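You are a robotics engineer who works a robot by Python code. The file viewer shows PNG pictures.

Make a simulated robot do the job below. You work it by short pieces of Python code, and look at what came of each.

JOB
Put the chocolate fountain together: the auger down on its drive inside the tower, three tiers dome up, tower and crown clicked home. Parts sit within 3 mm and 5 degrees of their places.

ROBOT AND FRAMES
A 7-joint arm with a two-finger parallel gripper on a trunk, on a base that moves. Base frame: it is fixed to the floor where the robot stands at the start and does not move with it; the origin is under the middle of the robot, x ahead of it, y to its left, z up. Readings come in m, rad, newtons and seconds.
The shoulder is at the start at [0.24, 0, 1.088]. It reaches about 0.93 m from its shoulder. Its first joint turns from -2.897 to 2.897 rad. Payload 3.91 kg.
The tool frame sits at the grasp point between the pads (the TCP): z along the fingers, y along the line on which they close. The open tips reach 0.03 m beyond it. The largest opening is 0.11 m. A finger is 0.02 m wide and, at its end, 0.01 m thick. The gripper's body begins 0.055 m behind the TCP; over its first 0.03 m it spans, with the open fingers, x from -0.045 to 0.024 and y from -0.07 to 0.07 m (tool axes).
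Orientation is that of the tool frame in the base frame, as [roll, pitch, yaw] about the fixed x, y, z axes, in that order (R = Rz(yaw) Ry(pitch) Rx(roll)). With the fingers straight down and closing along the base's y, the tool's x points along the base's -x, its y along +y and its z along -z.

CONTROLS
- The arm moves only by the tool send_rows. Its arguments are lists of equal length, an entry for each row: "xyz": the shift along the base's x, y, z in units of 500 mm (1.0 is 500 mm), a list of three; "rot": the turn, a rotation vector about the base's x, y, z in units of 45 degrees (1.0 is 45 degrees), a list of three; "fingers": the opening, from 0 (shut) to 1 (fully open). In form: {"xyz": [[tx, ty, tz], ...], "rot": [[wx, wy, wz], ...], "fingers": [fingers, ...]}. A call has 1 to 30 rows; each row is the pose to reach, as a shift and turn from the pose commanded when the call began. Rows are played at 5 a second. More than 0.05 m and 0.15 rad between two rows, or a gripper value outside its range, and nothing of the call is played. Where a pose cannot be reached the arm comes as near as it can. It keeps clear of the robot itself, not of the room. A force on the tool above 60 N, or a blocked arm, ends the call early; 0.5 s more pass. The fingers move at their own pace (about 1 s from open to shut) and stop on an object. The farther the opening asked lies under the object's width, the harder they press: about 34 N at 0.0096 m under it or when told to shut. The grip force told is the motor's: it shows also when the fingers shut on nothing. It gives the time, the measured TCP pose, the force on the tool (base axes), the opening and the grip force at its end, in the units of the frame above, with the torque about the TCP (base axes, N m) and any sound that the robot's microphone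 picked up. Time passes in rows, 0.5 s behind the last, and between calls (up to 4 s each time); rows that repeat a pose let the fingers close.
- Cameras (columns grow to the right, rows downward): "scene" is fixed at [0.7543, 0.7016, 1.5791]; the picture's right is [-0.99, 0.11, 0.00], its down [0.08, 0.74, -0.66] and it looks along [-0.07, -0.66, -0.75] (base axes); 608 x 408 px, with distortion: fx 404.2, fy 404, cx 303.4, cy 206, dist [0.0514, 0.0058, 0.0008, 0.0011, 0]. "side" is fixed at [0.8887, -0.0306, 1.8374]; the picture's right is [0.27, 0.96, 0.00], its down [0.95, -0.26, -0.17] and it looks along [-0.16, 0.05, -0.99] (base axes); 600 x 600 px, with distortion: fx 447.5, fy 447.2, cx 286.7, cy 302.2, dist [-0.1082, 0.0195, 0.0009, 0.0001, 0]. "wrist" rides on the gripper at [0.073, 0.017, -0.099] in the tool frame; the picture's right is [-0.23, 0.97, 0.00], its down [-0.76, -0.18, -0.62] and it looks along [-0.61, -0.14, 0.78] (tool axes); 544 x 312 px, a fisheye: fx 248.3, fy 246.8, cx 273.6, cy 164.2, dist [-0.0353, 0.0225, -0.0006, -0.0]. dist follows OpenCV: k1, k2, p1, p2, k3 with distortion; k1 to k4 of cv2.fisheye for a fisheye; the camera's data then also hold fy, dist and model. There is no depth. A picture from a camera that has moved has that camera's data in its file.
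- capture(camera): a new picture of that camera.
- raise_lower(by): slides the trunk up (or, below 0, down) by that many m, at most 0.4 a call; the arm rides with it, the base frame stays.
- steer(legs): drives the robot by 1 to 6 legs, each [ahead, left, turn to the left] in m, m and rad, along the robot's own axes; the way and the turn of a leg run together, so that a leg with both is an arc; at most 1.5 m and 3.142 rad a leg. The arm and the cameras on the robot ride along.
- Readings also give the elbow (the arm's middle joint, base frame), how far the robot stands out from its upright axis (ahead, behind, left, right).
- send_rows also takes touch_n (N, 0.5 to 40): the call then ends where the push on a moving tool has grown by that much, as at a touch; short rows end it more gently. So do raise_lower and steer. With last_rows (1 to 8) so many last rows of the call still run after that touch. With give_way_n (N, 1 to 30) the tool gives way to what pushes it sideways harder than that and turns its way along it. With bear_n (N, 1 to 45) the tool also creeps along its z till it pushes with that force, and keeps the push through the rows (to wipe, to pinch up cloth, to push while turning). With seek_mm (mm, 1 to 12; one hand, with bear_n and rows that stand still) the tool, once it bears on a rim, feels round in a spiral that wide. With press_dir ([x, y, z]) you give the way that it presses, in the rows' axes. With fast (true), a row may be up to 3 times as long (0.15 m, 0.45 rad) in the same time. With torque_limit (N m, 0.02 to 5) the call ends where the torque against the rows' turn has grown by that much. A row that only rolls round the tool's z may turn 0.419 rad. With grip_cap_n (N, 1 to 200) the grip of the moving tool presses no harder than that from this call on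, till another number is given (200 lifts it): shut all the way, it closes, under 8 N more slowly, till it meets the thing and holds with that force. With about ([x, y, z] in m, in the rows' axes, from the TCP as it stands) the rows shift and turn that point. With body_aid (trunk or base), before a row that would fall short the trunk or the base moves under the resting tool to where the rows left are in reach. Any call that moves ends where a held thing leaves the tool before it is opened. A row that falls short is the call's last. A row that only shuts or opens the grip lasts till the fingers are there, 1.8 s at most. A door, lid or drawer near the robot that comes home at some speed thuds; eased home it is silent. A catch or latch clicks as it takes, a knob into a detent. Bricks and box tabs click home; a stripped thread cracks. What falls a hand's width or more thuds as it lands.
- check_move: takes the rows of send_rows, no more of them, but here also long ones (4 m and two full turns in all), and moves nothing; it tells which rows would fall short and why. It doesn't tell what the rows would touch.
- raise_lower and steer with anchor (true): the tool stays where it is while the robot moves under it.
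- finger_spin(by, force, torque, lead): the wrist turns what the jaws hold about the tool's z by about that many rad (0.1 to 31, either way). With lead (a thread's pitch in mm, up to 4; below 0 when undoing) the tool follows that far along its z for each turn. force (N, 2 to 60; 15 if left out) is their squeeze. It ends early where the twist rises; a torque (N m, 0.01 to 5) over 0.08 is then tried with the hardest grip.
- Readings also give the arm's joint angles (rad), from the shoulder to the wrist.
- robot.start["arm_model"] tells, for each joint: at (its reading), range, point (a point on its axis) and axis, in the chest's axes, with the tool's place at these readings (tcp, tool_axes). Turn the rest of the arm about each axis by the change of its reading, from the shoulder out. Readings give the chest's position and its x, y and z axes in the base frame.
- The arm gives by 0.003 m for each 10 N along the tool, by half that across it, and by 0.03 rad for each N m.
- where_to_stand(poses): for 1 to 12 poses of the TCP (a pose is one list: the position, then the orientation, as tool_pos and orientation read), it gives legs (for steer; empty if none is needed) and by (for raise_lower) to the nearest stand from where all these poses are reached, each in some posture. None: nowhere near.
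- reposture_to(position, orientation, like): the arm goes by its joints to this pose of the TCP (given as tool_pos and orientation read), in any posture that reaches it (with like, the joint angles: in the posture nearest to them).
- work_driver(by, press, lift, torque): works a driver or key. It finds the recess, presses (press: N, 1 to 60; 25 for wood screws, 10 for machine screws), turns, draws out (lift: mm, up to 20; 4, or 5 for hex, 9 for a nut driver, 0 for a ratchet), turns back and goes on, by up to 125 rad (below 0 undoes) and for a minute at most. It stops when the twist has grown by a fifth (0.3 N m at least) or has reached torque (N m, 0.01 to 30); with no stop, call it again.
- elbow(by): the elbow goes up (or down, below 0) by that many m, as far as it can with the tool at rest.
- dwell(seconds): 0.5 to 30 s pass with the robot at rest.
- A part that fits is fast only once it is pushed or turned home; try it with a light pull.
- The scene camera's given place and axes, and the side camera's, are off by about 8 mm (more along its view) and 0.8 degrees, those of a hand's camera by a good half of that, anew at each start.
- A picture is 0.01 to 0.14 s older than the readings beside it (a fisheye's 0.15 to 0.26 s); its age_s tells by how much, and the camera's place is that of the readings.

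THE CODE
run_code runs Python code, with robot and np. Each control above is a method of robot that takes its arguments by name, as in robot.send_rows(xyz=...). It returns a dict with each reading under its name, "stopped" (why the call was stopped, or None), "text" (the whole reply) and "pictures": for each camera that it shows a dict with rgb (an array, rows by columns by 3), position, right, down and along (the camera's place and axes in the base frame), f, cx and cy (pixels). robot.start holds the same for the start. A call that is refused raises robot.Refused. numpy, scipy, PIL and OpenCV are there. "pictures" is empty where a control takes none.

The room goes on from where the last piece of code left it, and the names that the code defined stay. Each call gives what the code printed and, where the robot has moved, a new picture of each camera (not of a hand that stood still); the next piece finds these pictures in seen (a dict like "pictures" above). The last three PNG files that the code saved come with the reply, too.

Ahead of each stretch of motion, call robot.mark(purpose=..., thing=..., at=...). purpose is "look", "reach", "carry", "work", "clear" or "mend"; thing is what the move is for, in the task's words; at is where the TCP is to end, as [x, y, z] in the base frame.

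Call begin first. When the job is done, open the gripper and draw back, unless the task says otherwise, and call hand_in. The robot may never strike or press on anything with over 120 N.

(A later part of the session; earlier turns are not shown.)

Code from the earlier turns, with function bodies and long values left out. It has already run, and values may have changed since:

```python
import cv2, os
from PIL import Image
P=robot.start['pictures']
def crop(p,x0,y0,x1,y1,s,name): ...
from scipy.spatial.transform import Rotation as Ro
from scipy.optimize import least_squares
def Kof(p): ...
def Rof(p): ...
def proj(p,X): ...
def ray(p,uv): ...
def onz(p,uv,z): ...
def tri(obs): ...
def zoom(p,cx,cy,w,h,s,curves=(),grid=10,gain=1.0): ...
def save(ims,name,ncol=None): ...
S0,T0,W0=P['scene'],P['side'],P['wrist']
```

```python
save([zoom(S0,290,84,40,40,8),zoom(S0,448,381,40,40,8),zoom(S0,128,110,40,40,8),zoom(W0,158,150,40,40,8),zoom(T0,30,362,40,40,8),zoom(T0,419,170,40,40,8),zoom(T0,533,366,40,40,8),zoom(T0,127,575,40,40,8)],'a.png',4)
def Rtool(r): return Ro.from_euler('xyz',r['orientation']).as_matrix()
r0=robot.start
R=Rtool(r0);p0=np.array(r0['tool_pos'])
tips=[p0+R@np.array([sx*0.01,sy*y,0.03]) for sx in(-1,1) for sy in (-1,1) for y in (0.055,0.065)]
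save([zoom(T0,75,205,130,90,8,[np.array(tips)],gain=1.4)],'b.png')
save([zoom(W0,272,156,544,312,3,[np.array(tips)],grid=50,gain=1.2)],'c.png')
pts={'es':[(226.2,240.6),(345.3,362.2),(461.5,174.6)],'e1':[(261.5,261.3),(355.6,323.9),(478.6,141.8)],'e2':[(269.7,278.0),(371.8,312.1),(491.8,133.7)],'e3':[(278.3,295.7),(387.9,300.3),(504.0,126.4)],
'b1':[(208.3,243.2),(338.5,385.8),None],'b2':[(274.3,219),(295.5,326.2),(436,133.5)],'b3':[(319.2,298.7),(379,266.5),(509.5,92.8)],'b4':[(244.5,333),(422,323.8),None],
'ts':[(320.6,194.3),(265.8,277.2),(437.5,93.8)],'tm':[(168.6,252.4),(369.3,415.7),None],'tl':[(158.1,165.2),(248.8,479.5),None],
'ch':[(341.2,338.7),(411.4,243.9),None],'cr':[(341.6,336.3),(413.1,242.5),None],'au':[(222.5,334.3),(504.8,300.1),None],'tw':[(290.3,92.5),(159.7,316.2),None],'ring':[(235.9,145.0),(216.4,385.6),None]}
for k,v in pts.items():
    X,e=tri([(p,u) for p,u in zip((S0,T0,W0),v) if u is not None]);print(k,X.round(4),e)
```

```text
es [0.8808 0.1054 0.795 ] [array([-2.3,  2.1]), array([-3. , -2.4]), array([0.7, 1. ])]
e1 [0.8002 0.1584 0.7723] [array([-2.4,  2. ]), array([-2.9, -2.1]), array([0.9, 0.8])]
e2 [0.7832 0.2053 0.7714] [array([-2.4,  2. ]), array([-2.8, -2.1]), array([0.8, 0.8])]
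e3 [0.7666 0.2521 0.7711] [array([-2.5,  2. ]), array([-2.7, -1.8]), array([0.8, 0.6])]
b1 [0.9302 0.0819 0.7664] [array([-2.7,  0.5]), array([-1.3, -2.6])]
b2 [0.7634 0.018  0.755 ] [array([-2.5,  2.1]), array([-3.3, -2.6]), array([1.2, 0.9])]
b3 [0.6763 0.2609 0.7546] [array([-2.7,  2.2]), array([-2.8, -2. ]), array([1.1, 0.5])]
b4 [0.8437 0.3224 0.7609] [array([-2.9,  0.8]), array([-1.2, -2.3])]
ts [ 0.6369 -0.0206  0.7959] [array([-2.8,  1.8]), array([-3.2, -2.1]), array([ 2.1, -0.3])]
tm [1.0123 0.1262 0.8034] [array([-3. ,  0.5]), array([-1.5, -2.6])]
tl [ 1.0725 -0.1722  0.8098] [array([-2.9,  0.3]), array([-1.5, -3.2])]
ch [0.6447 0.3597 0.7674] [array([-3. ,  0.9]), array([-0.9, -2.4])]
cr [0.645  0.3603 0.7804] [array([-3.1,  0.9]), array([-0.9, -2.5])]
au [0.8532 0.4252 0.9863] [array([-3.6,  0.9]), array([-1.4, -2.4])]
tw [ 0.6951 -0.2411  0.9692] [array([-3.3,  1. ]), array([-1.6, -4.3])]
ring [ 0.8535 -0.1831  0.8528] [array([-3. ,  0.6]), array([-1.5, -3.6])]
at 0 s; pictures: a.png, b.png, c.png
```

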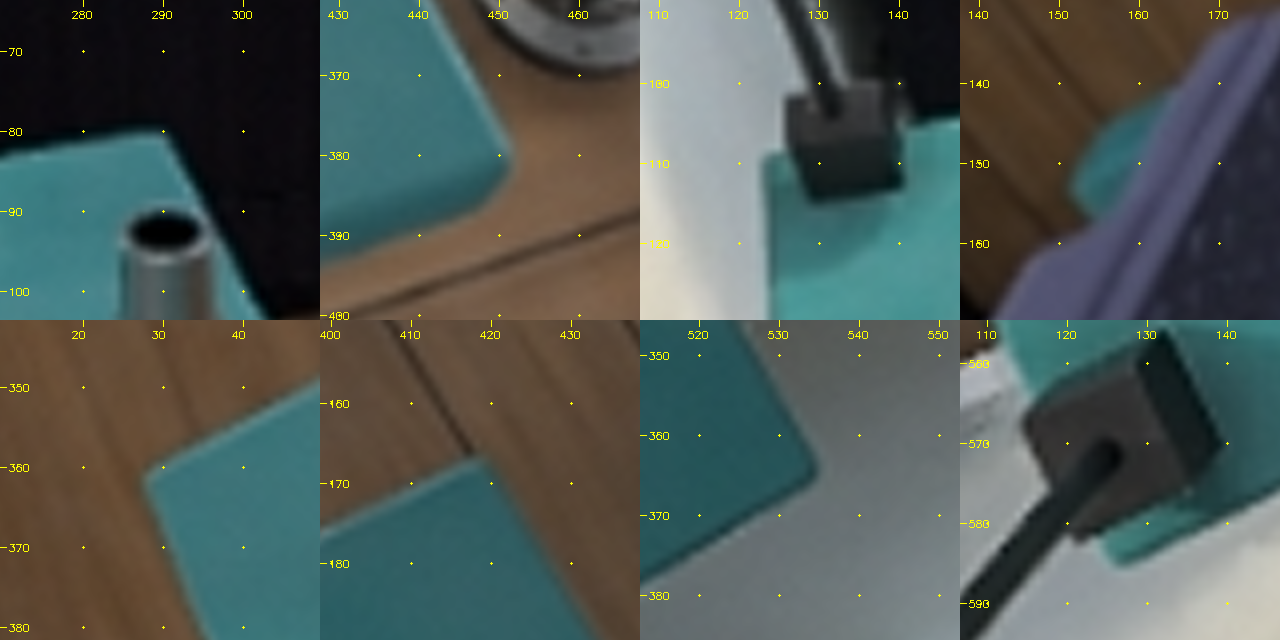

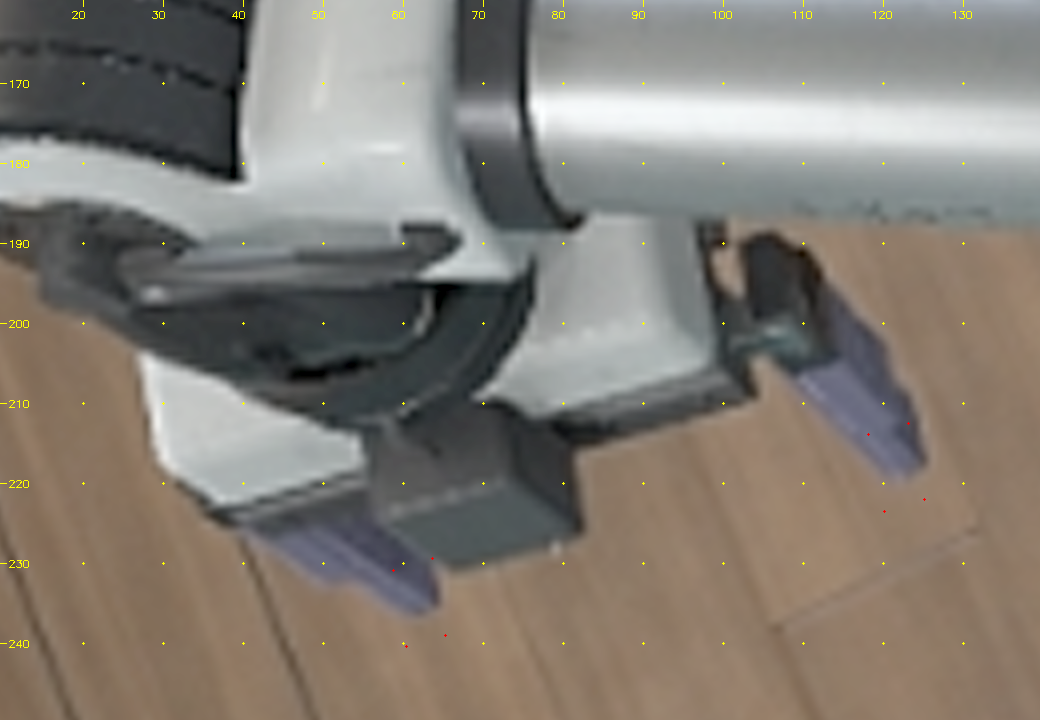

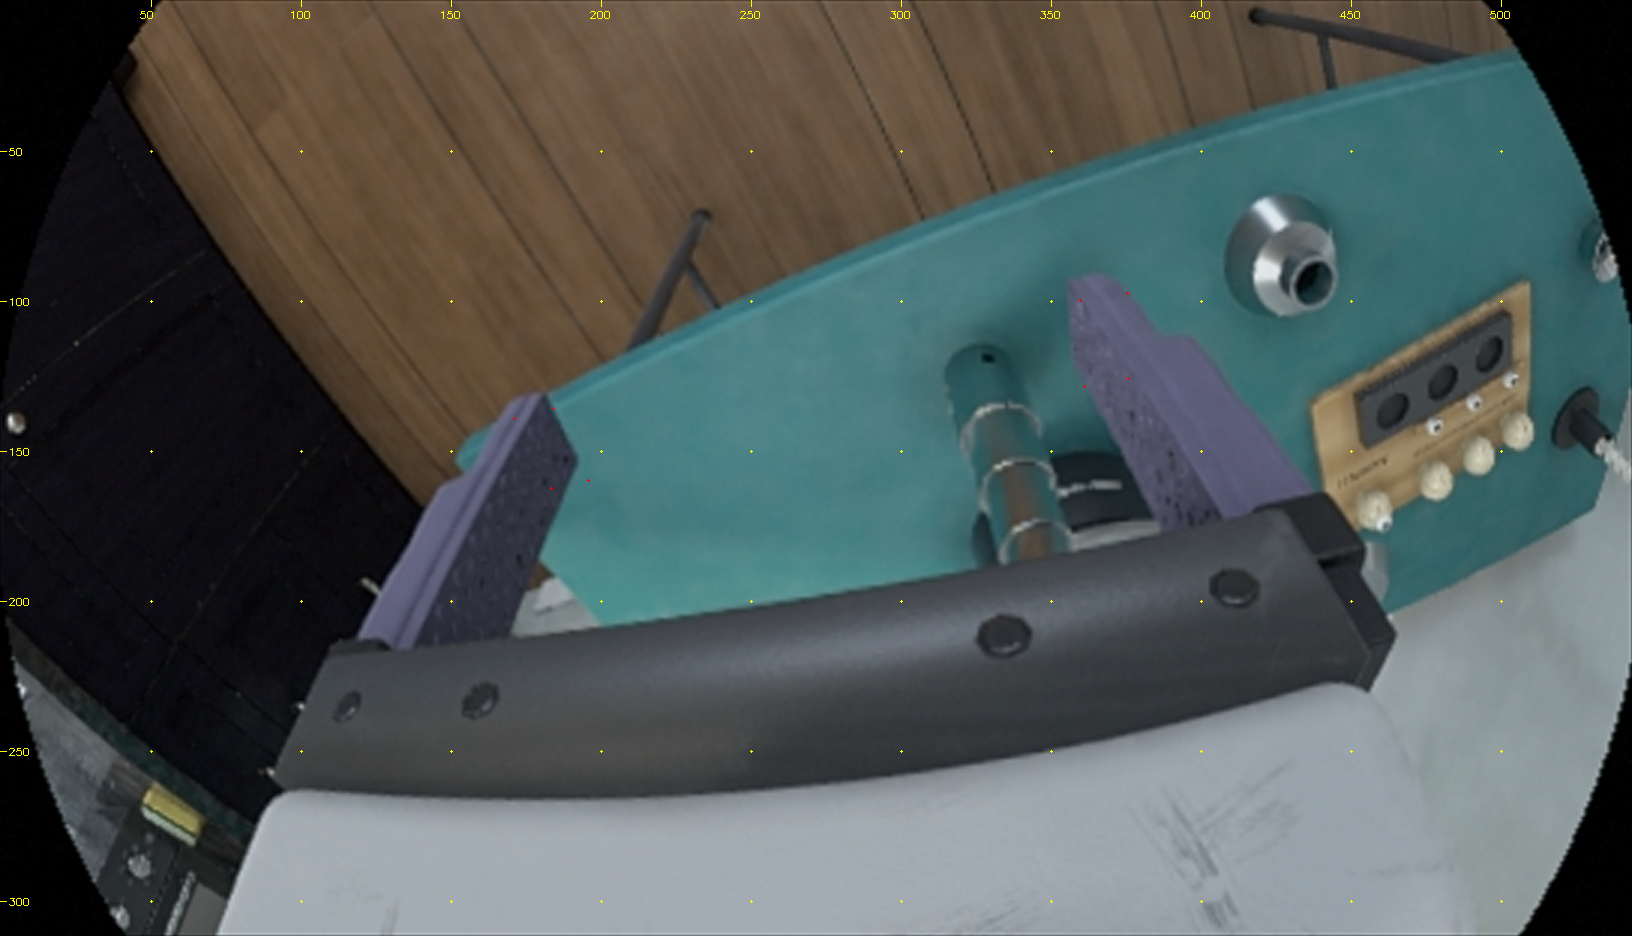

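```python
CAL={'scene':np.zeros(6),'side':np.zeros(6),'wrist':np.zeros(6)}
def cal(p,d):
    q=dict(p);R=Rof(p);q['position']=np.array(p['position'])+d[:3]@R
    R2=Ro.from_rotvec(d[3:]).as_matrix()@R
    q['right'],q['down'],q['along']=R2;return q
PIC={'S0':('scene',S0),'T0':('side',T0),'W0':('wrist',W0)}
def C(n): return cal(PIC[n][1],CAL[PIC[n][0]])
OBS=[]  # pic, point, uv, sigma
for k,v in pts.items():
    for n,u in zip(('S0','T0','W0'),v):
        if u is not None: OBS.append((n,k,u,0.7 if k[0]=='b' else 0.35))
OBS+=[('S0','c1',(290.5,79.7),.7),('T0','c1',(27.2,361.2),.7),('S0','c2',(452,380.5),.7),('T0','c2',(419.2,166.3),.7),('S0','c3',(122.8,109.2),.7),('T0','c3',(126,586),.7),('T0','c4',(535.3,365),.7),('W0','c4',(531,168.8),1.0)]
FIX=[] # pic, X, uv, sigma
tp=lambda r,v: np.array(r['tool_pos'])+Rtool(r)@np.array(v)
FIX+=[('W0',tp(r0,[0,-0.055,0.03]),(186.7,142.3),2.),('W0',tp(r0,[0,0.055,0.03]),(356,104.5),2.),
      ('T0',tp(r0,[-0.008,0.06,0.03]),(123.5,218.7),1.),('T0',tp(r0,[-0.008,-0.06,0.03]),(62.8,235.8),1.)]
LEVEL=[(['c1','c2','c3','c4'],0.001),(['b1','b2','b3','b4'],0.001),(['e1','e2','e3'],0.0005)]
PT={}
def BA(verbose=True):
    names=sorted({o[1] for o in OBS})
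    for k in names:
        if k not in PT: PT[k]=tri([(C(o[0]),o[2]) for o in OBS if o[1]==k])[0]
    cams=['scene','side','wrist']
    x0=np.r_[np.concatenate([CAL[c] for c in cams]),np.concatenate([PT[k] for k in names])]
    idx={k:i for i,k in enumerate(names)}
    sig=np.r_[[.005,.005,.008,.009,.009,.009]*2,[.003,.003,.005,.005,.005,.005]]
    byp={n:[o for o in OBS if o[0]==n] for n in PIC}
    def f(x,show=False):
        X=x[18:].reshape(-1,3);res=[x[:18]/sig]
        for n in PIC:
            c=cal(PIC[n][1],x[6*cams.index(PIC[n][0]):][:6])
            o=byp[n]
            if o:
                e=proj(c,X[[idx[a[1]] for a in o]])-np.array([a[2] for a in o])
                res.append((e/np.array([a[3] for a in o])[:,None]).ravel())
                if show: print(n,{a[1]:tuple(np.round(b,1).tolist()) for a,b in zip(o,e) if np.abs(b).max()>0.5})
            for a in FIX:
                if a[0]==n:
                    e=proj(c,a[1])[0]-a[2];res.append(e/a[3])
                    if show: print(' fix',n,e.round(1))
        for g,s in LEVEL:
            z=X[[idx[k] for k in g],2];res.append((z-z.mean())/s)
        return np.concatenate(res)
    s=least_squares(f,x0,x_scale=0.01,loss='soft_l1',f_scale=2.)
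    f(s.x,verbose)
    cov=np.linalg.inv(s.jac.T@s.jac);sd=np.sqrt(np.diag(cov))
    for i,c in enumerate(cams): CAL[c]=s.x[6*i:6*i+6].copy();print(c,CAL[c].round(4),sd[6*i:6*i+6].round(4))
    for k in names:
        PT[k]=s.x[18+3*idx[k]:][:3].copy()
        if verbose: print(k,PT[k].round(4),sd[18+3*idx[k]:][:3].round(4))
BA()
```

```text
S0 {'c1': (-0.7, 0.1)}
T0 {}
 fix T0 [-0.2  0.3]
 fix T0 [ 0.6 -0.1]
W0 {'b2': (0.2, 0.5), 'c4': (-0.6, -0.2)}
 fix W0 [-0.3 -0.9]
 fix W0 [0.4 2.1]
scene [-0.0027  0.0035  0.0041  0.0087  0.0137  0.0053] [0.0037 0.0039 0.0059 0.0035 0.0032 0.004 ]
side [-0.0017 -0.0002  0.0003  0.0044 -0.0003  0.0052] [0.004  0.0033 0.0045 0.0038 0.0041 0.0035]
wrist [ 0.003   0.0043  0.0004  0.0014  0.0029 -0.0016] [0.0011 0.0012 0.0021 0.0043 0.0039 0.0036]
au [0.859  0.4291 0.9777] [0.0032 0.0041 0.0029]
b1 [0.9418 0.0834 0.7489] [0.0034 0.0031 0.0039]
b2 [0.7741 0.0216 0.7485] [0.0026 0.0026 0.0038]
b3 [0.6848 0.2643 0.7492] [0.0028 0.0036 0.0039]
b4 [0.8519 0.3261 0.7487] [0.0034 0.004  0.0039]
c1 [ 0.6831 -0.6555  0.7388] [0.0028 0.0048 0.0052]
c2 [0.4465 0.4571 0.7388] [0.0036 0.0046 0.0051]
c3 [ 1.2682 -0.5287  0.7387] [0.0053 0.0052 0.0052]
c4 [1.0292 0.5802 0.7389] [0.005  0.0064 0.0052]
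ch [0.6509 0.3614 0.7543] [0.0029 0.0039 0.0041]
cr [0.6511 0.3619 0.7674] [0.0028 0.0039 0.004 ]
e1 [0.8099 0.1626 0.7666] [0.0027 0.003  0.0037]
e2 [0.7924 0.2094 0.7665] [0.0028 0.0032 0.0037]
e3 [0.7754 0.2562 0.7665] [0.0028 0.0034 0.0037]
es [0.8912 0.1098 0.7892] [0.0029 0.0028 0.0036]
ring [ 0.866  -0.1864  0.8343] [0.0024 0.0021 0.0039]
tl [ 1.0888 -0.1742  0.7896] [0.0037 0.0026 0.0042]
tm [1.0241 0.1293 0.788 ] [0.0036 0.0031 0.0038]
ts [ 0.6471 -0.0177  0.7886] [0.0019 0.002  0.0033]
tw [ 0.7055 -0.2462  0.9526] [0.0016 0.0017 0.0036]
at 0 s; pictures: none, as the robot has not moved
```

```python
from scipy.ndimage import map_coordinates, gaussian_filter
def circ(x,y,z,r,n=48,a0=0,a1=2*np.pi):
    a=np.linspace(a0,a1,n,endpoint=False);return np.c_[x+r*np.cos(a),y+r*np.sin(a),np.full(n,z)]
def rz(p,uv,xy):
    # silhouette point: nearest approach of the ray to the vertical axis
    d=ray(p,uv)[0];o=p['position'];t=np.dot(np.array(xy[:2])-o[:2],d[:2])/np.dot(d[:2],d[:2]);X=o+t*d
    return round(float(np.linalg.norm(X[:2]-xy[:2])),4),round(float(X[2]),4)
def fitc(obs,x0,fixxy=False):
    # obs: list of (cam, list of pixels on the circle)
    def f(x):
        c=circ(*(list(x0[:2])+list(x) if fixxy else x),n=720);res=[]
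        for p,uv in obs:
            q=proj(p,c);t=np.roll(q,-1,0)-np.roll(q,1,0);t/=np.linalg.norm(t,axis=1)[:,None]
            for u in uv:
                i=np.argmin(((q-u)**2).sum(1));res.append((u[0]-q[i,0])*t[i,1]-(u[1]-q[i,1])*t[i,0])
        return np.array(res)
    s=least_squares(f,x0[2:] if fixxy else x0,x_scale=0.001,diff_step=1e-4)
    return (np.r_[x0[:2],s.x] if fixxy else s.x).round(4),round(float(np.sqrt(np.mean(s.fun**2))),2)
S,T,W=C('S0'),C('T0'),C('W0')
tw=PT['tw']
G={}
G['twtop']=fitc([(T,[(152.3,316.2),(167.3,316.2),(159.7,308.6),(159.7,323.7)]),(S,[(284.5,92.5),(296.2,92.5),(290.3,96.3)])],[*tw,0.016],True)
G['twin']=fitc([(T,[(153.5,316.2),(165.9,316.2),(159.7,309.9),(159.7,322.4)]),(S,[(285.6,92.5),(295,92.5),(290.3,95),(290.3,90.1)])],[*tw,0.012],True)
G['s3']=fitc([(W,[(332.6,185),(337,176.3),(345,172.6),(353,175)]),(S,[(290.6,108.3)]),(T,[(173.5,319)])],[*tw[:2],0.905,0.018],True)
G['s2']=fitc([(W,[(326.2,166),(330.5,155.2),(340,152.2),(349,155),(352,161)]),(S,[(291.3,122.6)]),(T,[(180.2,321)])],[*tw[:2],0.857,0.021],True)
G['s1']=fitc([(W,[(319.5,146),(324.5,136.6),(333,134),(342,136.5),(346.8,143)]),(S,[(292,137.5)]),(T,[(185.7,326)])],[*tw[:2],0.807,0.024],True)
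G['s0']=fitc([(W,[(314.4,125),(318,117.5),(326,114.2),(335,116.5)]),(S,[(292.5,156.8)]),(T,[(192.5,327),(184,337.3)])],[*tw[:2],0.739,0.024],True)
G['rim']=fitc([(T,[(165.5,386),(264.5,385),(215,336.3),(215,435.8)]),(S,[(195.5,143),(274.5,137),(238,115.3),(232,166.7)])],[.866,-.186,.87,.107])
G['floor']=fitc([(T,[(187.4,386),(246.5,385),(217,355.6),(217,415.6)]),(S,[(213.2,151),(260,147),(238,133.6),(235,164.3)])],[.866,-.186,.825,.065])
G['ringo']=fitc([(S,[(225.4,145.8),(246.6,144.3),(235.3,152.7)]),(T,[(229.5,385.5)])],[*PT['ring'],.03],True)
G['ringi']=fitc([(S,[(226.4,145.8),(245.6,144.3),(236.5,138.7),(235.3,151.5)]),(T,[(204.4,385.7),(216,397.6),(216,373.5)])],[*PT['ring'],.026])
G['L_bot']=fitc([(S,[(134.6,183),(189.9,173),(157,196.8)]),(T,[(217.5,475),(283,475),(250,441.7),(250,508.3)])],[*PT['tl'][:2],.739,.08])
G['L_mid']=fitc([(S,[(140.5,174.5),(180,168),(157,184.8)]),(T,[(226.3,477.5),(272.7,477),(249.5,453.5),(249.5,501)])],[*PT['tl'][:2],.765,.055])
G['L_in']=fitc([(S,[(149.7,167),(166.6,163.5),(156.5,170.8)]),(T,[(239,479.6),(258.5,479.4),(248.8,469.5),(248.8,489.4)])],[*PT['tl'],.023])
G['M_bot']=fitc([(S,[(146.7,271),(199.6,258),(167,286.2)]),(T,[(340.7,414),(390.8,414),(366,388.7),(366,440.2)])],[*PT['tm'][:2],.739,.06])
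G['M_mid']=fitc([(S,[(151.5,262),(189.8,254),(166,274)]),(T,[(348.5,415),(386.3,415),(367.4,396),(367.4,434.2)])],[*PT['tm'][:2],.765,.045])
G['M_in']=fitc([(S,[(160.2,254),(176.9,250.5),(167,259),(170.5,245.8)]),(T,[(361.2,415.7),(377.5,415.7),(369.3,407.4),(369.3,424)])],[*PT['tm'],.02])
G['S_bot']=fitc([(S,[(303,206),(337.7,207),(321,219.6)]),(T,[(247.8,282),(285.2,282),(266.5,263.7),(266.5,300)]),(W,[(408,86),(427,64.3),(428,104.8)])],[*PT['ts'][:2],.739,.045])
G['S_mid']=fitc([(S,[(307.5,200),(333.6,200.5),(321,209.6)]),(T,[(251.8,279.7),(280.2,279.7),(266,265.7),(266,293.7)]),(W,[(417.3,90),(433,73.3),(431,104)])],[*PT['ts'][:2],.765,.034])
G['S_in']=fitc([(S,[(314.8,194.3),(326.5,194.3),(320.6,190),(320.6,198.7)]),(T,[(259.1,277.2),(272.6,277.2),(265.8,270.5),(265.8,284)]),(W,[(431.4,95),(443.8,92.5),(438.5,86.7),(436.5,101)])],[*PT['ts'],.016])
G['S_out']=fitc([(S,[(313.4,194.3),(327.9,194.3),(320.6,188.7),(320.6,200)]),(W,[(429.8,95.5),(445.2,92.5),(438.5,85),(436.5,102.6)])],[*PT['ts'],.019])
G['S_neck']=fitc([(S,[(313.5,198.6),(327.8,198.6),(320.6,203.6)]),(W,[(426.4,92.5),(435,82.7)])],[*PT['ts'][:2],.775,.019],True)
G['C_rim']=fitc([(S,[(327.3,335),(355.9,337),(341,322.3),(342.5,350.6)]),(T,[(401.5,242),(424.7,243),(412.5,231.2),(413.5,253.8)])],[*PT['cr'],.029])
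G['C_fl']=fitc([(S,[(332.8,338),(349.6,339),(341,330.8)]),(T,[(418.2,244),(411.3,237.5)])],[*PT['ch'],.017],True)
G['C_hole']=fitc([(S,[(337.7,338.6),(344.7,338.8),(341.2,335.3),(341.2,342)]),(T,[(408.6,243.9),(414.2,243.9),(411.4,241.1),(411.4,246.7)])],[*PT['ch'],.007])
G['stand']=fitc([(S,[(219.6,390),(261.5,383),(244,363.5),(237,407.5)]),(T,[(444.7,316),(460.5,300),(461,332),(475.8,319)])],[.859,.429,.745,.04])
for k,v in G.items(): print(k,v)
au=PT['au']
print('knob',rz(S,(218.6,335.5),au),rz(S,(226.4,333.3),au),rz(T,(504,297.2),au),rz(T,(505.7,302.8),au))
print('flight',rz(S,(217.4,343),au),rz(S,(232.3,339.5),au),rz(S,(231.3,378.5),au),rz(S,(243.7,375),au),rz(T,(466.5,309.3),au),rz(T,(469.5,318.5),au))
cs=lambda ks:[circ(*G[k][0]) for k in ks]
tk=['twtop','s3','s2','s1','s0']
save([zoom(S,250,135,120,110,8,cs(tk+['rim','floor','ringo','ringi'])),zoom(W,345,150,90,90,8,cs(tk),gain=1.3)],'a.png')
```

```text
twtop (array([ 0.7055, -0.2462,  0.9516,  0.0155]), 0.12)
twin (array([ 0.7055, -0.2462,  0.9526,  0.0126]), 0.12)
s3 (array([ 0.7055, -0.2462,  0.9131,  0.0185]), 0.45)
s2 (array([ 0.7055, -0.2462,  0.8674,  0.022 ]), 0.44)
s1 (array([ 0.7055, -0.2462,  0.8177,  0.0249]), 0.43)
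s0 (array([ 0.7055, -0.2462,  0.7428,  0.0245]), 0.48)
rim (array([ 0.8651, -0.1869,  0.8536,  0.108 ]), 0.25)
floor (array([ 0.8655, -0.1873,  0.8212,  0.0664]), 0.21)
ringo (array([ 0.866 , -0.1864,  0.832 ,  0.0293]), 0.14)
ringi (array([ 0.8657, -0.1865,  0.8342,  0.0267]), 0.1)
L_bot (array([ 1.0887, -0.1747,  0.7422,  0.0775]), 0.16)
L_mid (array([ 1.0887, -0.1746,  0.7658,  0.0541]), 0.13)
L_in (array([ 1.0887, -0.1744,  0.7891,  0.0223]), 0.16)
M_bot (array([1.0247, 0.1294, 0.7401, 0.0615]), 0.28)
M_mid (array([1.0245, 0.129 , 0.7651, 0.0444]), 0.11)
M_in (array([1.024 , 0.1293, 0.7884, 0.0188]), 0.05)
S_bot (array([ 0.6478, -0.0171,  0.7435,  0.047 ]), 0.32)
S_mid (array([ 0.6472, -0.0184,  0.7656,  0.0348]), 0.19)
S_in (array([ 0.6472, -0.0175,  0.7889,  0.0158]), 0.23)
S_out (array([ 0.6474, -0.0178,  0.7887,  0.0192]), 0.19)
S_neck (array([ 0.6471, -0.0177,  0.7741,  0.0186]), 0.37)
C_rim (array([0.6512, 0.3618, 0.7681, 0.0295]), 0.11)
C_fl (array([0.6509, 0.3614, 0.7535, 0.0175]), 0.08)
C_hole (array([0.6509, 0.3613, 0.7545, 0.0072]), 0.04)
stand (array([0.8592, 0.4281, 0.7442, 0.0405]), 0.13)
knob (0.0058, 0.9796) (0.0059, 0.9755) (0.0058, 0.9793) (0.0058, 0.9771)
flight (0.0114, 0.9585) (0.0113, 0.9475) (0.0118, 0.7993) (0.0109, 0.7872) (0.0102, 0.791) (0.013, 0.7879)
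at 0 s; pictures: a.png
```

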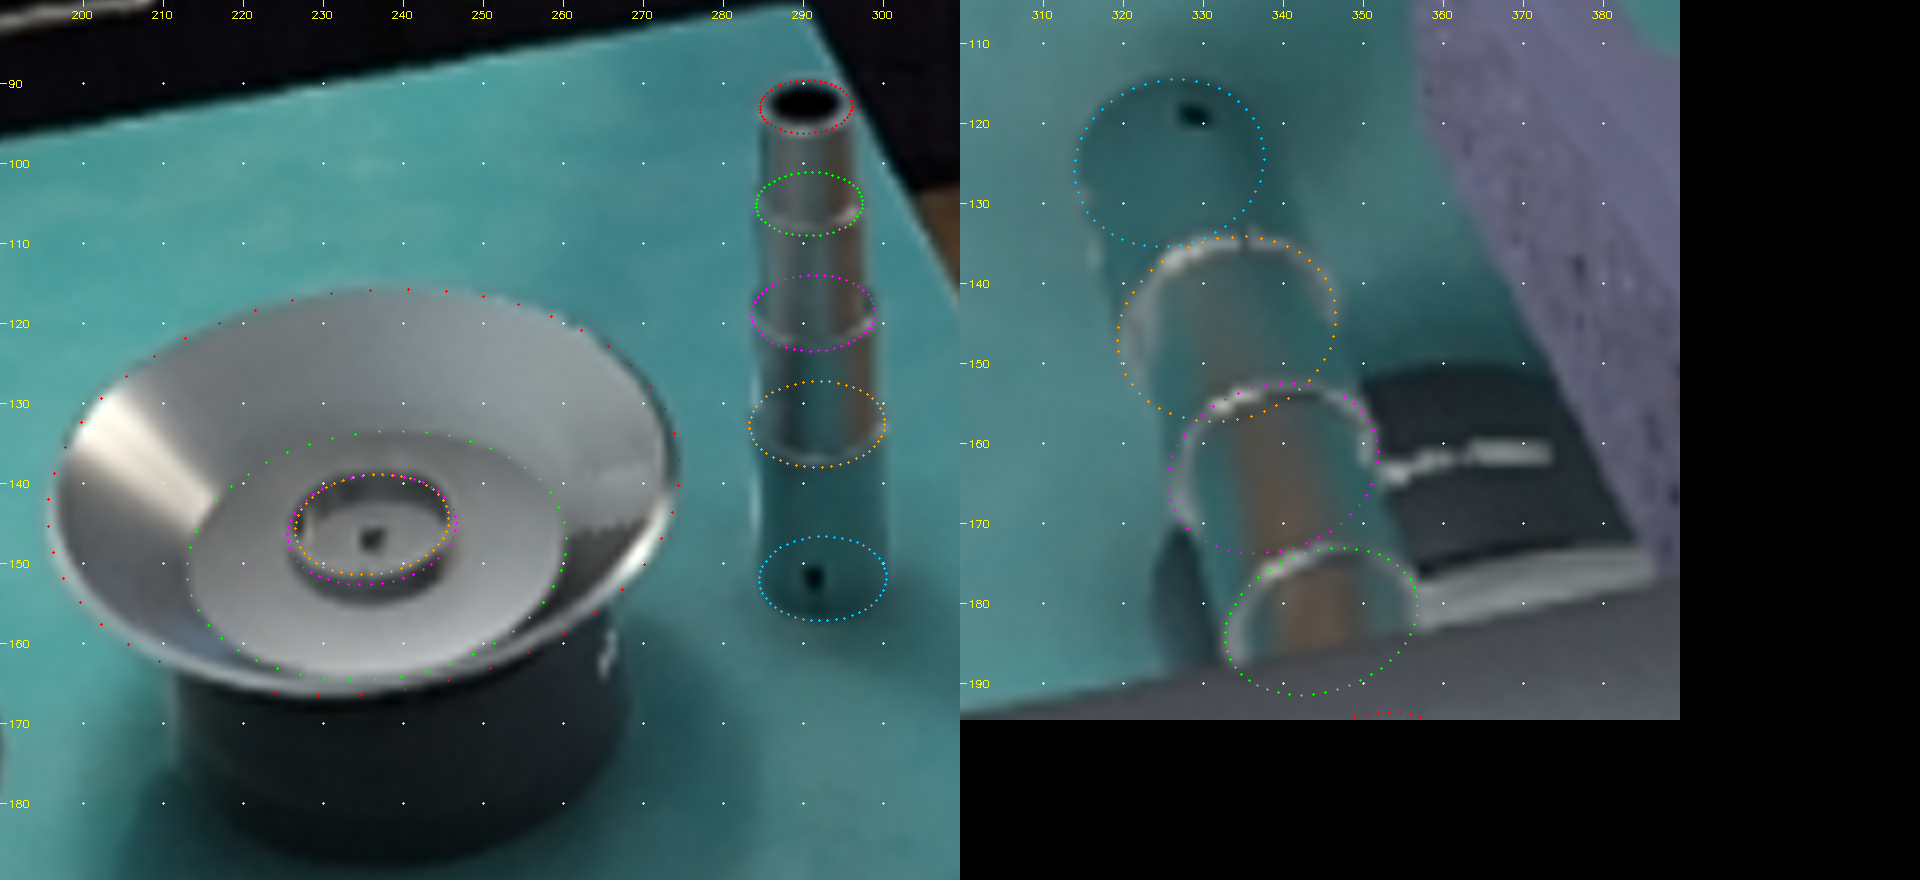

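```python
from scipy.spatial.transform import Slerp
D=np.deg2rad
def ori(psi,th,top=True):
    psi,th=D(psi),D(th)
    z=np.array([np.sin(th)*np.cos(psi),np.sin(th)*np.sin(psi),-np.cos(th)])
    x=np.array([np.cos(th)*np.cos(psi),np.cos(th)*np.sin(psi),np.sin(th)])*(1 if top else -1)
    return np.c_[x,np.cross(z,x),z]
ST={'p':np.array([0.5153,-0.3127,1.0718]),'R':ori(0,0,False),'f':1.0}
LOG=[]
def rows_for(Ps,Rs,Fs,st=None):
    st=st or ST
    return dict(xyz=[((p-st['p'])/0.5).tolist() for p in Ps],rot=[(Ro.from_matrix(R@st['R'].T).as_rotvec()/(np.pi/4)).tolist() for R in Rs],fingers=[float(np.clip(f,0,1)) for f in Fs])
def plan(wps,v=0.2,w=0.65,blend=0.04,acc=0.5):
    # wps: (pos,R,fingers); corners are rounded, speed is eased at both ends
    P=[ST['p']]+[np.array(a[0],float) for a in wps];Rs=[ST['R']];F=[ST['f']]
    for a in wps:
        Rs.append(Rs[-1] if a[1] is None else a[1]);F.append(F[-1] if a[2] is None else a[2])
    dt=[max(np.linalg.norm(P[i+1]-P[i])/v,Ro.from_matrix(Rs[i+1]@Rs[i].T).magnitude()/w,1e-2) for i in range(len(wps))]
    t=np.r_[0,np.cumsum(dt)];L=t[-1];P=np.array(P);sl=Slerp(t,Ro.from_matrix(np.array(Rs)))
    ta=min(acc,L);Tt=L+ta;n=max(2,int(np.ceil(Tt/0.2)));tt=np.arange(1,n+1)/n*Tt
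    s=np.where(tt<ta,tt**2/(2*ta),np.where(tt>Tt-ta,L-(Tt-tt)**2/(2*ta),tt-ta/2));s=np.clip(s,0,L)
    Ps=[];RR=[]
    for si in s:
        h=min(blend/v,si,L-si);u=np.clip(si+np.linspace(-h,h,15),0,L)
        Ps.append(np.array([np.interp(u,t,P[:,k]).mean() for k in range(3)]));RR.append(sl(u).mean().as_matrix())
    return Ps,RR,list(np.interp(s,t,F))
def brief(r):
    print('stopped:',r['stopped']);print(r['text'])
    print('cmd',ST['p'].round(4),'err mm',((np.array(r['tool_pos'])-ST['p'])*1e3).round(1),'rot err',Ro.from_matrix(Rtool(r)@ST['R'].T).as_rotvec().round(4))
def play(pl,quiet=False,**kw):
    global last
    Ps,Rs,Fs=pl;assert len(Ps)<=30,len(Ps)
    r=robot.send_rows(**rows_for(Ps,Rs,Fs),**kw)
    if r['stopped'] or 'bear_n' in kw or 'give_way_n' in kw: ST.update(p=np.array(r['tool_pos']),R=Rs[-1] if Ro.from_matrix(Rtool(r)@Rs[-1].T).magnitude()<0.02 else Rtool(r),f=Fs[-1])
    else: ST.update(p=Ps[-1].copy(),R=Rs[-1],f=Fs[-1])
    last=r;LOG.append(r)
    if not quiet: brief(r)
    return r
def chk(poses):
    r=robot.check_move(**rows_for([np.array(a[0]) for a in poses],[a[1] for a in poses],[ST['f']]*len(poses)));print(r['text'])
B=np.array([0.8658,-0.1867])
def tcp_for(g,R,off=(0,0,0.022)): return np.array(g)-R@np.array(off)
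Rt=ori(20,0,False)
seq=[([.7055,-.2462,1.0],Rt),([.7055,-.2462,.946],Rt),([.7055,-.2462,1.08],Rt),([*B,1.08],Rt),([*B,1.025],Rt),([*B,1.09],Rt)]
Ra=ori(30,45);Rb=ori(-17,45)
seq+=[([.78,.1,1.09],ori(110,0,False)),(tcp_for([.859,.429,.97],Ra),Ra),(tcp_for([.859,.429,1.1],Ra),Ra),(tcp_for([*B,1.28],Rb),Rb),(tcp_for([*B,1.045],Rb),Rb)]
Rl=ori(-60,58);Rl2=ori(-45,58)
seq+=[(tcp_for([.83,-.1,1.1],Rl2),Rl2),(tcp_for([1.05,-.1,.95],Rl),Rl),(tcp_for([1.0887,-.1745,.783],Rl),Rl),(tcp_for([1.0887,-.1745,1.12],Rl),Rl),(tcp_for([*B,1.12],Rl2),Rl2),(tcp_for([*B,.9],Rl2),Rl2)]
chk(seq)
```

```text
would fall short: row 8, 9, 10, 14, 15 (row 8: joint 7 at its end (1 is at the shoulder); short by 0.181 m and 2.356 rad; another posture of the arm reaches the last pose; with body_aid the robot looks for a place from which the rows are in reach)
at 0 s; pictures: scene, wrist, side
```

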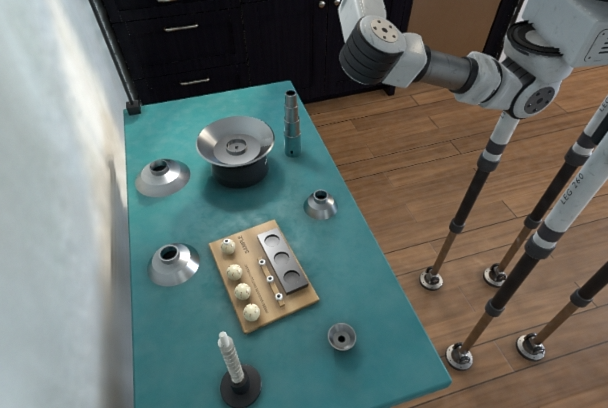

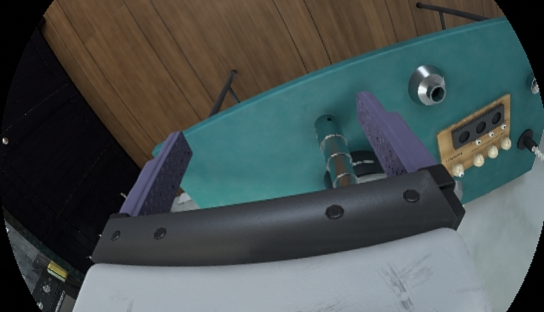

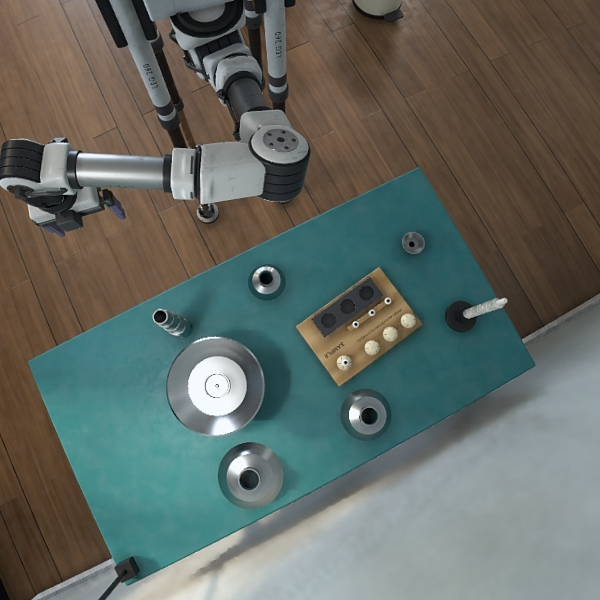

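```python
def rows_for(Ps,Rs,Fs,st=None):
    st=st or ST;rv=[];prev=np.zeros(3)
    for R in Rs:
        a=Ro.from_matrix(R@st['R'].T).as_rotvec();n=np.linalg.norm(a)
        if n>1e-6:
            b=a*(n-2*np.pi)/n
            if np.linalg.norm(b-prev)<np.linalg.norm(a-prev): a=b
        rv.append(a);prev=a
    return dict(xyz=[((p-st['p'])/0.5).tolist() for p in Ps],rot=[(a/(np.pi/4)).tolist() for a in rv],fingers=[float(np.clip(f,0,1)) for f in Fs])
chk(seq)
AM=robot.start['arm_model'];q0=np.array(AM['at']);QR=np.array(AM['range']);AP=np.array(AM['point']);AA=np.array(AM['axis']);AA/=np.linalg.norm(AA,axis=1)[:,None]
CH=np.array([0.14,0,1.088])
def fk(q,ch=None):
    ch=CH if ch is None else ch
    R=np.eye(3);t=np.zeros(3);pts=[];ax=[]
    for i in range(7):
        pts.append(R@AP[i]+t+ch);ax.append(R@AA[i])
        Ri=Ro.from_rotvec(AA[i]*(q[i]-q0[i])).as_matrix();t=t+R@(AP[i]-Ri@AP[i]);R=R@Ri
    return R@np.array(AM['tcp'])+t+ch,R@np.array(AM['tool_axes']).T,np.array(pts),np.array(ax)
def track(q,poses):
    q=np.array(q,float)
    for P,Rg in poses:
        p,R,_,_=fk(q);sl=Slerp([0,1],Ro.from_matrix([R,Rg]));p_=p.copy()
        for s in np.r_[np.linspace(0,1,40),1,1,1]:
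            p,R,pts,ax=fk(q);e=np.r_[p_+(np.array(P)-p_)*s-p,(sl(s)*Ro.from_matrix(R).inv()).as_rotvec()]
            J=np.r_[np.cross(ax,p-pts).T,ax.T];q+=J.T@np.linalg.solve(J@J.T+1e-4*np.eye(6),e)
        print(np.round(P,3),q.round(2),'elbow',pts[3].round(2),'wrist',pts[5].round(2),'d %.3f'%np.linalg.norm(pts[5]-pts[1]),'LIM' if np.any((q<QR[:,0])|(q>QR[:,1])) else '')
    return q
track(q0,seq)
```

```text
would fall short: row 14, 15 (row 14: the arm is stretched; short by 0.149 m and 0.0 rad; another posture of the arm reaches the last pose; with body_aid the robot looks for a place from which the rows are in reach)
[ 0.706 -0.246  1.   ] [-0.36  1.76  1.45  1.65  1.37  1.67  1.48] elbow [0.58 0.09 1.16] wrist [ 0.71 -0.25  1.2 ] d 0.539 
[ 0.706 -0.246  0.946] [-0.37  1.7   1.52  1.69  1.44  1.6   1.46] elbow [0.59 0.09 1.13] wrist [ 0.71 -0.25  1.15] d 0.530 
[ 0.706 -0.246  1.08 ] [-0.34  1.87  1.36  1.56  1.27  1.78  1.51] elbow [0.57 0.08 1.2 ] wrist [ 0.71 -0.25  1.28] d 0.562 
[ 0.866 -0.187  1.08 ] [-0.17  1.85  1.47  0.87  1.42  1.82  2.05] elbow [0.59 0.02 1.19] wrist [ 0.87 -0.19  1.28] d 0.682 
[ 0.866 -0.187  1.025] [-0.21  1.77  1.49  0.98  1.44  1.75  2.  ] elbow [0.59 0.04 1.16] wrist [ 0.87 -0.19  1.23] d 0.668 
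[ 0.866 -0.187  1.09 ] [-0.15  1.86  1.47  0.85  1.42  1.84  2.06] elbow [0.59 0.02 1.19] wrist [ 0.87 -0.19  1.29] d 0.685 
[0.78 0.1  1.09] [-0.95  1.9   1.39  1.44  1.26  1.78  0.67] elbow [0.46 0.26 1.21] wrist [0.78 0.1  1.29] d 0.587 
[0.846 0.421 0.986] [-1.33  1.63  1.53  1.41  2.02  0.99 -0.74] elbow [0.36 0.34 1.11] wrist [0.72 0.35 1.13] d 0.595 
[0.846 0.421 1.116] [-1.29  1.79  1.39  1.29  1.83  1.14 -0.61] elbow [0.37 0.33 1.17] wrist [0.72 0.35 1.26] d 0.618 
[ 0.851 -0.182  1.296] [-0.53  2.13  1.25  1.35  1.55  1.35 -0.68] elbow [0.52 0.12 1.29] wrist [ 0.71 -0.14  1.44] d 0.606 
[ 0.851 -0.182  1.061] [-0.64  1.87  1.51  1.79  1.91  1.08 -1.03] elbow [0.54 0.18 1.2 ] wrist [ 0.71 -0.14  1.21] d 0.506 
[ 0.817 -0.087  1.112] [-1.03  1.66  1.29  1.91  1.53  0.8  -0.17] elbow [0.45 0.29 1.13] wrist [0.69 0.04 1.22] d 0.474 
[ 1.041 -0.084  0.962] [-0.3   1.45  1.15  0.46  1.13  1.09  1.13] elbow [0.59 0.08 1.06] wrist [0.95 0.07 1.07] d 0.717 
[ 1.079 -0.158  0.795] [ 0.52  1.63  0.7  -1.12  0.85  1.27  2.11] elbow [0.59 0.02 0.99] wrist [ 0.94 -0.02  0.92] d 0.721 LIM
[ 1.079 -0.158  1.132] [-0.36  1.52  1.04  0.89  1.27  1.1   0.66] elbow [ 0.59 -0.05  1.18] wrist [ 0.94 -0.01  1.22] d 0.717 
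[ 0.853 -0.174  1.132] [-0.75  1.62  1.22  1.75  1.71  0.93 -0.29] elbow [0.52 0.22 1.12] wrist [ 0.73 -0.05  1.24] d 0.515 
[ 0.853 -0.174  0.912] [-0.82  1.3   1.53  1.82  2.09  0.69 -0.31] elbow [0.5  0.23 0.99] wrist [ 0.73 -0.05  1.02] d 0.497
at 0 s; pictures: scene, wrist, side
```

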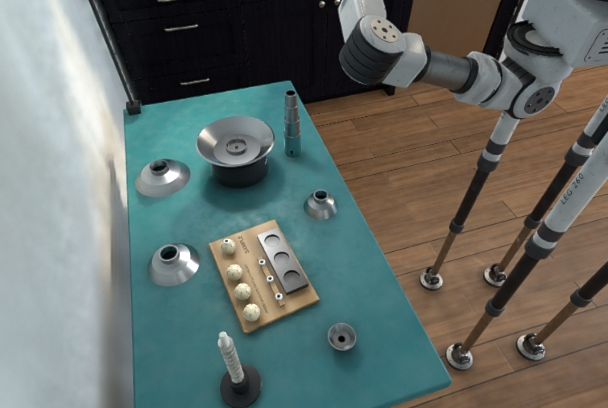

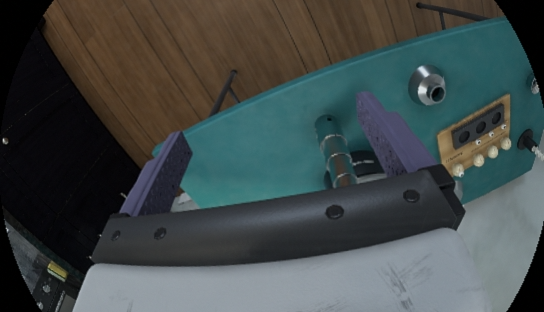

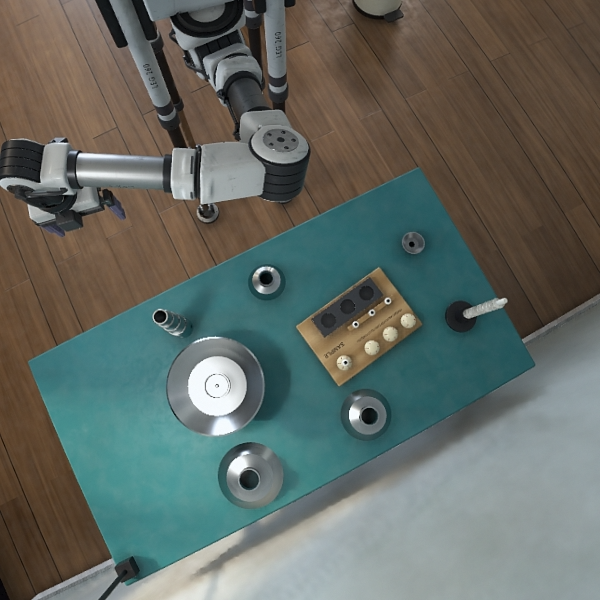

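```python
print('table feet',onz(W,[(233,71),(418,5)],0.0).round(3))
print('robot feet',onz(S,[(431,280),(459,357),(497,275),(531,346)],0.02).round(3))
CH=np.array([0.26,0.04,1.088])
Rl=ori(-55,58)
seq2=seq[:11]+[(tcp_for([.83,-.1,1.1],Rl2),Rl2),(tcp_for([1.05,-.1,.95],Rl),Rl),(tcp_for([1.0887,-.1745,.783],Rl),Rl),(tcp_for([1.0887,-.1745,1.12],Rl),Rl),(tcp_for([*B,1.12],Rl2),Rl2),(tcp_for([*B,.9],Rl2),Rl2)]
Rm=ori(-20,58);Rs_=ori(-30,0)
seq2+=[(tcp_for([1.024,.129,.783],Rm),Rm),(tcp_for([*B,1.12],Rl2),Rl2),(tcp_for([*B,.95],Rl2),Rl2),(tcp_for([.647,-.018,.783],Rs_),Rs_),(tcp_for([*B,1.12],Rs_),Rs_),(tcp_for([.651,.362,.755],Rs_),Rs_),(tcp_for([*B,1.08],Rs_),Rs_)]
_=track(q0,seq2)
```

```text
table feet [[ 0.742 -0.567  0.   ]
 [ 0.541  0.412  0.   ]]
robot feet [[ 0.125 -0.167  0.02 ]
 [ 0.124  0.167  0.02 ]
 [-0.165 -0.166  0.02 ]
 [-0.162  0.148  0.02 ]]
[ 0.706 -0.246  1.   ] [-0.31  1.81  1.42  1.95  1.29  1.62  1.14] elbow [0.7  0.11 1.18] wrist [ 0.71 -0.25  1.2 ] d 0.464 
[ 0.706 -0.246  0.946] [-0.31  1.75  1.52  1.98  1.39  1.55  1.12] elbow [0.71 0.12 1.15] wrist [ 0.71 -0.25  1.15] d 0.453 
[ 0.706 -0.246  1.08 ] [-0.3   1.9   1.3   1.85  1.17  1.73  1.17] elbow [0.69 0.11 1.21] wrist [ 0.71 -0.25  1.28] d 0.490 
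[ 0.866 -0.187  1.08 ] [-0.33  1.85  1.37  1.44  1.31  1.8   1.63] elbow [0.7  0.12 1.2 ] wrist [ 0.87 -0.19  1.28] d 0.588 
[ 0.866 -0.187  1.025] [-0.36  1.78  1.43  1.51  1.36  1.72  1.61] elbow [0.7  0.13 1.17] wrist [ 0.87 -0.19  1.23] d 0.572 
[ 0.866 -0.187  1.09 ] [-0.33  1.87  1.36  1.42  1.3   1.81  1.64] elbow [0.69 0.12 1.2 ] wrist [ 0.87 -0.19  1.29] d 0.592 
[0.78 0.1  1.09] [-1.19  1.93  1.26  1.92  1.12  1.72  0.4 ] elbow [0.52 0.34 1.23] wrist [0.78 0.1  1.29] d 0.472 
[0.846 0.421 0.986] [-1.66  1.6   1.48  1.9   2.1   1.1  -0.89] elbow [0.36 0.4  1.1 ] wrist [0.72 0.35 1.13] d 0.476 
[0.846 0.421 1.116] [-1.63  1.77  1.28  1.79  1.84  1.22 -0.78] elbow [0.37 0.39 1.17] wrist [0.72 0.35 1.26] d 0.505 
[ 0.851 -0.182  1.296] [-0.68  2.27  1.14  1.69  1.44  1.35 -0.97] elbow [0.59 0.18 1.33] wrist [ 0.71 -0.14  1.44] d 0.530 LIM
[ 0.851 -0.182  1.061] [-0.67  2.08  1.51  2.12  1.89  1.11 -1.4 ] elbow [0.63 0.21 1.26] wrist [ 0.71 -0.14  1.21] d 0.413 
[ 0.817 -0.087  1.112] [-1.21  1.86  1.28  2.3   1.65  0.66 -0.59] elbow [0.51 0.35 1.2 ] wrist [0.69 0.04 1.22] d 0.359 
[ 1.039 -0.085  0.962] [-0.77  1.46  1.5   1.48  1.33  0.67  0.42] elbow [0.64 0.26 1.05] wrist [0.94 0.06 1.07] d 0.580 
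[ 1.078 -0.159  0.795] [-0.49  1.21  1.54  1.12  1.35  0.52  0.67] elbow [0.67 0.17 0.96] wrist [ 0.98 -0.02  0.9 ] d 0.648 
[ 1.078 -0.159  1.132] [-0.5   1.71  1.35  1.17  1.22  0.85  0.34] elbow [0.69 0.18 1.15] wrist [ 0.98 -0.02  1.24] d 0.639 
[ 0.853 -0.174  1.132] [-0.94  2.04  1.37  2.13  1.73  0.61 -0.8 ] elbow [0.58 0.28 1.26] wrist [ 0.73 -0.05  1.24] d 0.410 
[ 0.853 -0.174  0.912] [-0.86  1.57  1.77  2.21  2.53  0.67 -1.06] elbow [0.62 0.29 1.08] wrist [ 0.73 -0.05  1.02] d 0.387 
[1.006 0.135 0.795] [-1.11  1.49  1.98  1.65  2.54  0.26 -0.96] elbow [0.55 0.35 1.05] wrist [0.84 0.19 0.9 ] d 0.540 
[ 0.853 -0.174  1.132] [-0.99  2.33  1.51  2.13  1.63  0.32 -0.88] elbow [0.53 0.24 1.34] wrist [ 0.73 -0.05  1.24] d 0.410 LIM
[ 0.853 -0.174  0.962] [-0.84  1.82  1.75  2.23  2.46  0.57 -1.22] elbow [0.62 0.28 1.17] wrist [ 0.73 -0.05  1.07] d 0.381 
[ 0.647 -0.018  0.805] [-0.79  2.11  2.12  2.47  1.62  0.82 -1.03] elbow [0.61 0.24 1.26] wrist [ 0.65 -0.02  1.01] d 0.303 
[ 0.866 -0.187  1.142] [-0.31  2.25  1.72  1.32  0.88  1.61 -0.45] elbow [0.64 0.09 1.31] wrist [ 0.87 -0.19  1.35] d 0.612 LIM
[0.651 0.362 0.777] [-1.68  1.89  2.1   2.01  1.47  0.97  0.32] elbow [0.35 0.39 1.18] wrist [0.65 0.36 0.98] d 0.447 
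[ 0.866 -0.187  1.102] [-0.33  2.2   1.73  1.4   0.93  1.54 -0.48] elbow [0.65 0.1  1.3 ] wrist [ 0.87 -0.19  1.31] d 0.596 LIM
at 0 s; pictures: none, as the robot has not moved
```

```python
robot.mark(purpose="reach",thing="tower",at=[0.7055,-0.2462,0.946])
last=robot.steer(legs=[[0.11,0.035,0.0]]);LOG.append(last)
print(last['text']);print(last['pictures'].keys())
```

```text
time: 1.5
tool_pos: [0.6248, -0.2796, 1.0721]
orientation: [-3.142, 0.001, 3.139]
contact_force: [0.3, 0.8, 0.5]
torque: [0.01, 0.0, 0.02]
finger_gap: 0.1101
grasp_force: 0.0
joint angles: [-0.208, 1.885, 1.262, 1.969, 1.157, 1.719, 1.3]
elbow: [0.6891, 0.0721, 1.2086]
trunk travel left (down, up): [-0.603, 0.079]
robot x, y, heading: [0.1093, 0.0356, 0.001]
stands out: [0.649, 0.34, 0.34, 0.383]
chest position: [0.2503, 0.0343, 1.088]
chest axes: [[1.0, -0.0017, -0.0005], [0.0017, 1.0, -0.0001], [0.0005, 0.0001, 1.0]]
dict_keys([])
at 2 s; pictures: scene, wrist, side
```

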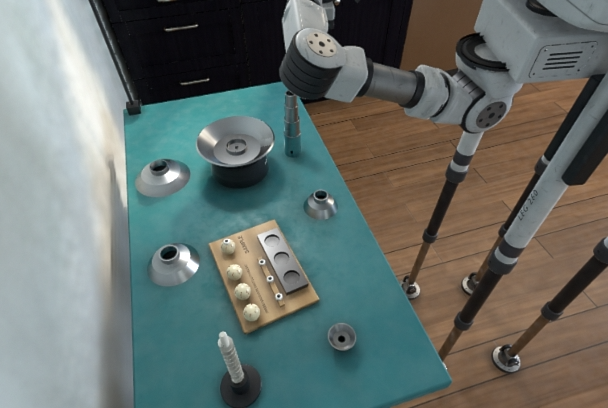

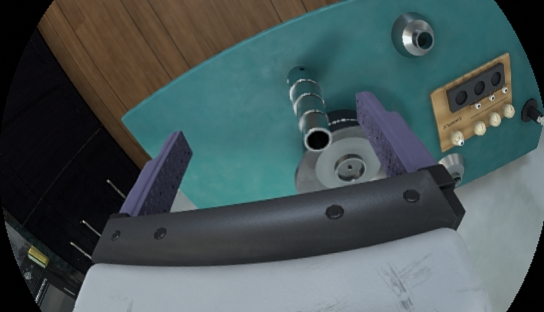

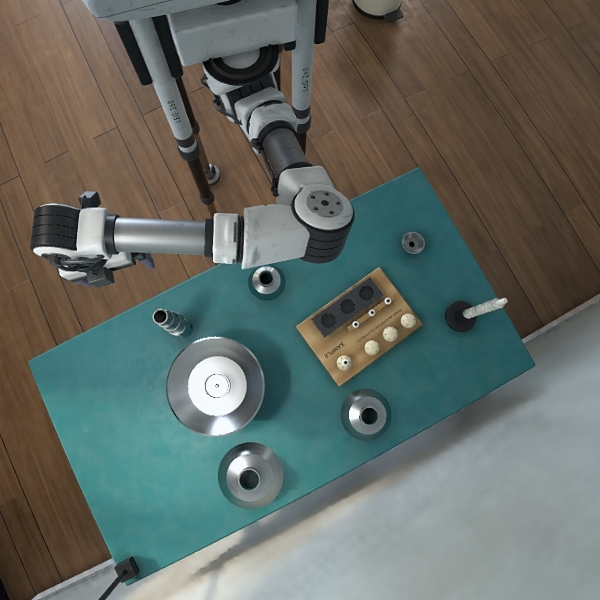

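```python
PIC['W1']=('wrist',seen['wrist']);PIC['T1']=('side',seen['side']);r1=last
W=C('W1');print({a:b for a,b in seen['wrist'].items() if a!='rgb'})
allp=lambda:[PT[k][None] for k in PT]
print({k:proj(W,PT[k])[0].round(1).tolist() for k in PT})
save([zoom(W,330,125,110,130,8,allp(),gain=1.2)],'a.png')
save([zoom(W,465,90,160,170,7,allp(),gain=1.2)],'b.png')
save([zoom(C('T1'),100,240,140,110,7,gain=1.4),zoom(W,128,120,40,40,8,allp(),gain=1.2)],'c.png')
for i in range(3):
    c=robot.capture(camera='wrist');print(c.keys(),c['pictures']['wrist']['position'],np.abs(c['pictures']['wrist']['rgb'].astype(float)-seen['wrist']['rgb']).mean())
```

```text
{'position': array([ 0.5527, -0.2615,  1.1712]), 'right': array([2.293e-01, 9.733e-01, 3.000e-04]), 'down': array([ 0.7609, -0.1794,  0.6235]), 'along': array([ 0.607 , -0.1428, -0.7819]), 'f': 248.3, 'cx': 273.6, 'cy': 164.2, 'fy': 246.8, 'dist': array([-0.0353,  0.0225, -0.0006, -0.    ]), 'model': 'fisheye', 'age_s': 0.186}
{'au': [586.4, 156.9], 'b1': [442.2, 150.4], 'b2': [429.7, 91.8], 'b3': [508.4, 50.6], 'b4': [511.1, 109.8], 'c1': [117.3, 118.7], 'c2': [552.1, -35.6], 'c3': [245.8, 255.5], 'c4': [536.5, 146.0], 'ch': [533.3, 39.4], 'cr': [537.3, 41.0], 'e1': [478.8, 104.2], 'e2': [492.8, 96.0], 'e3': [505.8, 88.4], 'es': [462.2, 141.5], 'ring': [351.1, 169.4], 'tl': [352.9, 220.9], 'tm': [455.9, 180.5], 'ts': [425.1, 37.6], 'tw': [318.2, 138.6]}
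dict_keys(['stopped', 'text', 'taken', 'pictures']) [ 0.5527 -0.2615  1.1712] 9.815789577048768
dict_keys(['stopped', 'text', 'taken', 'pictures']) [ 0.5527 -0.2615  1.1712] 2.2877427413273
dict_keys(['stopped', 'text', 'taken', 'pictures']) [ 0.5527 -0.2615  1.1712] 7.301030668677727
at 2 s; pictures: a.png, b.png, c.png
```

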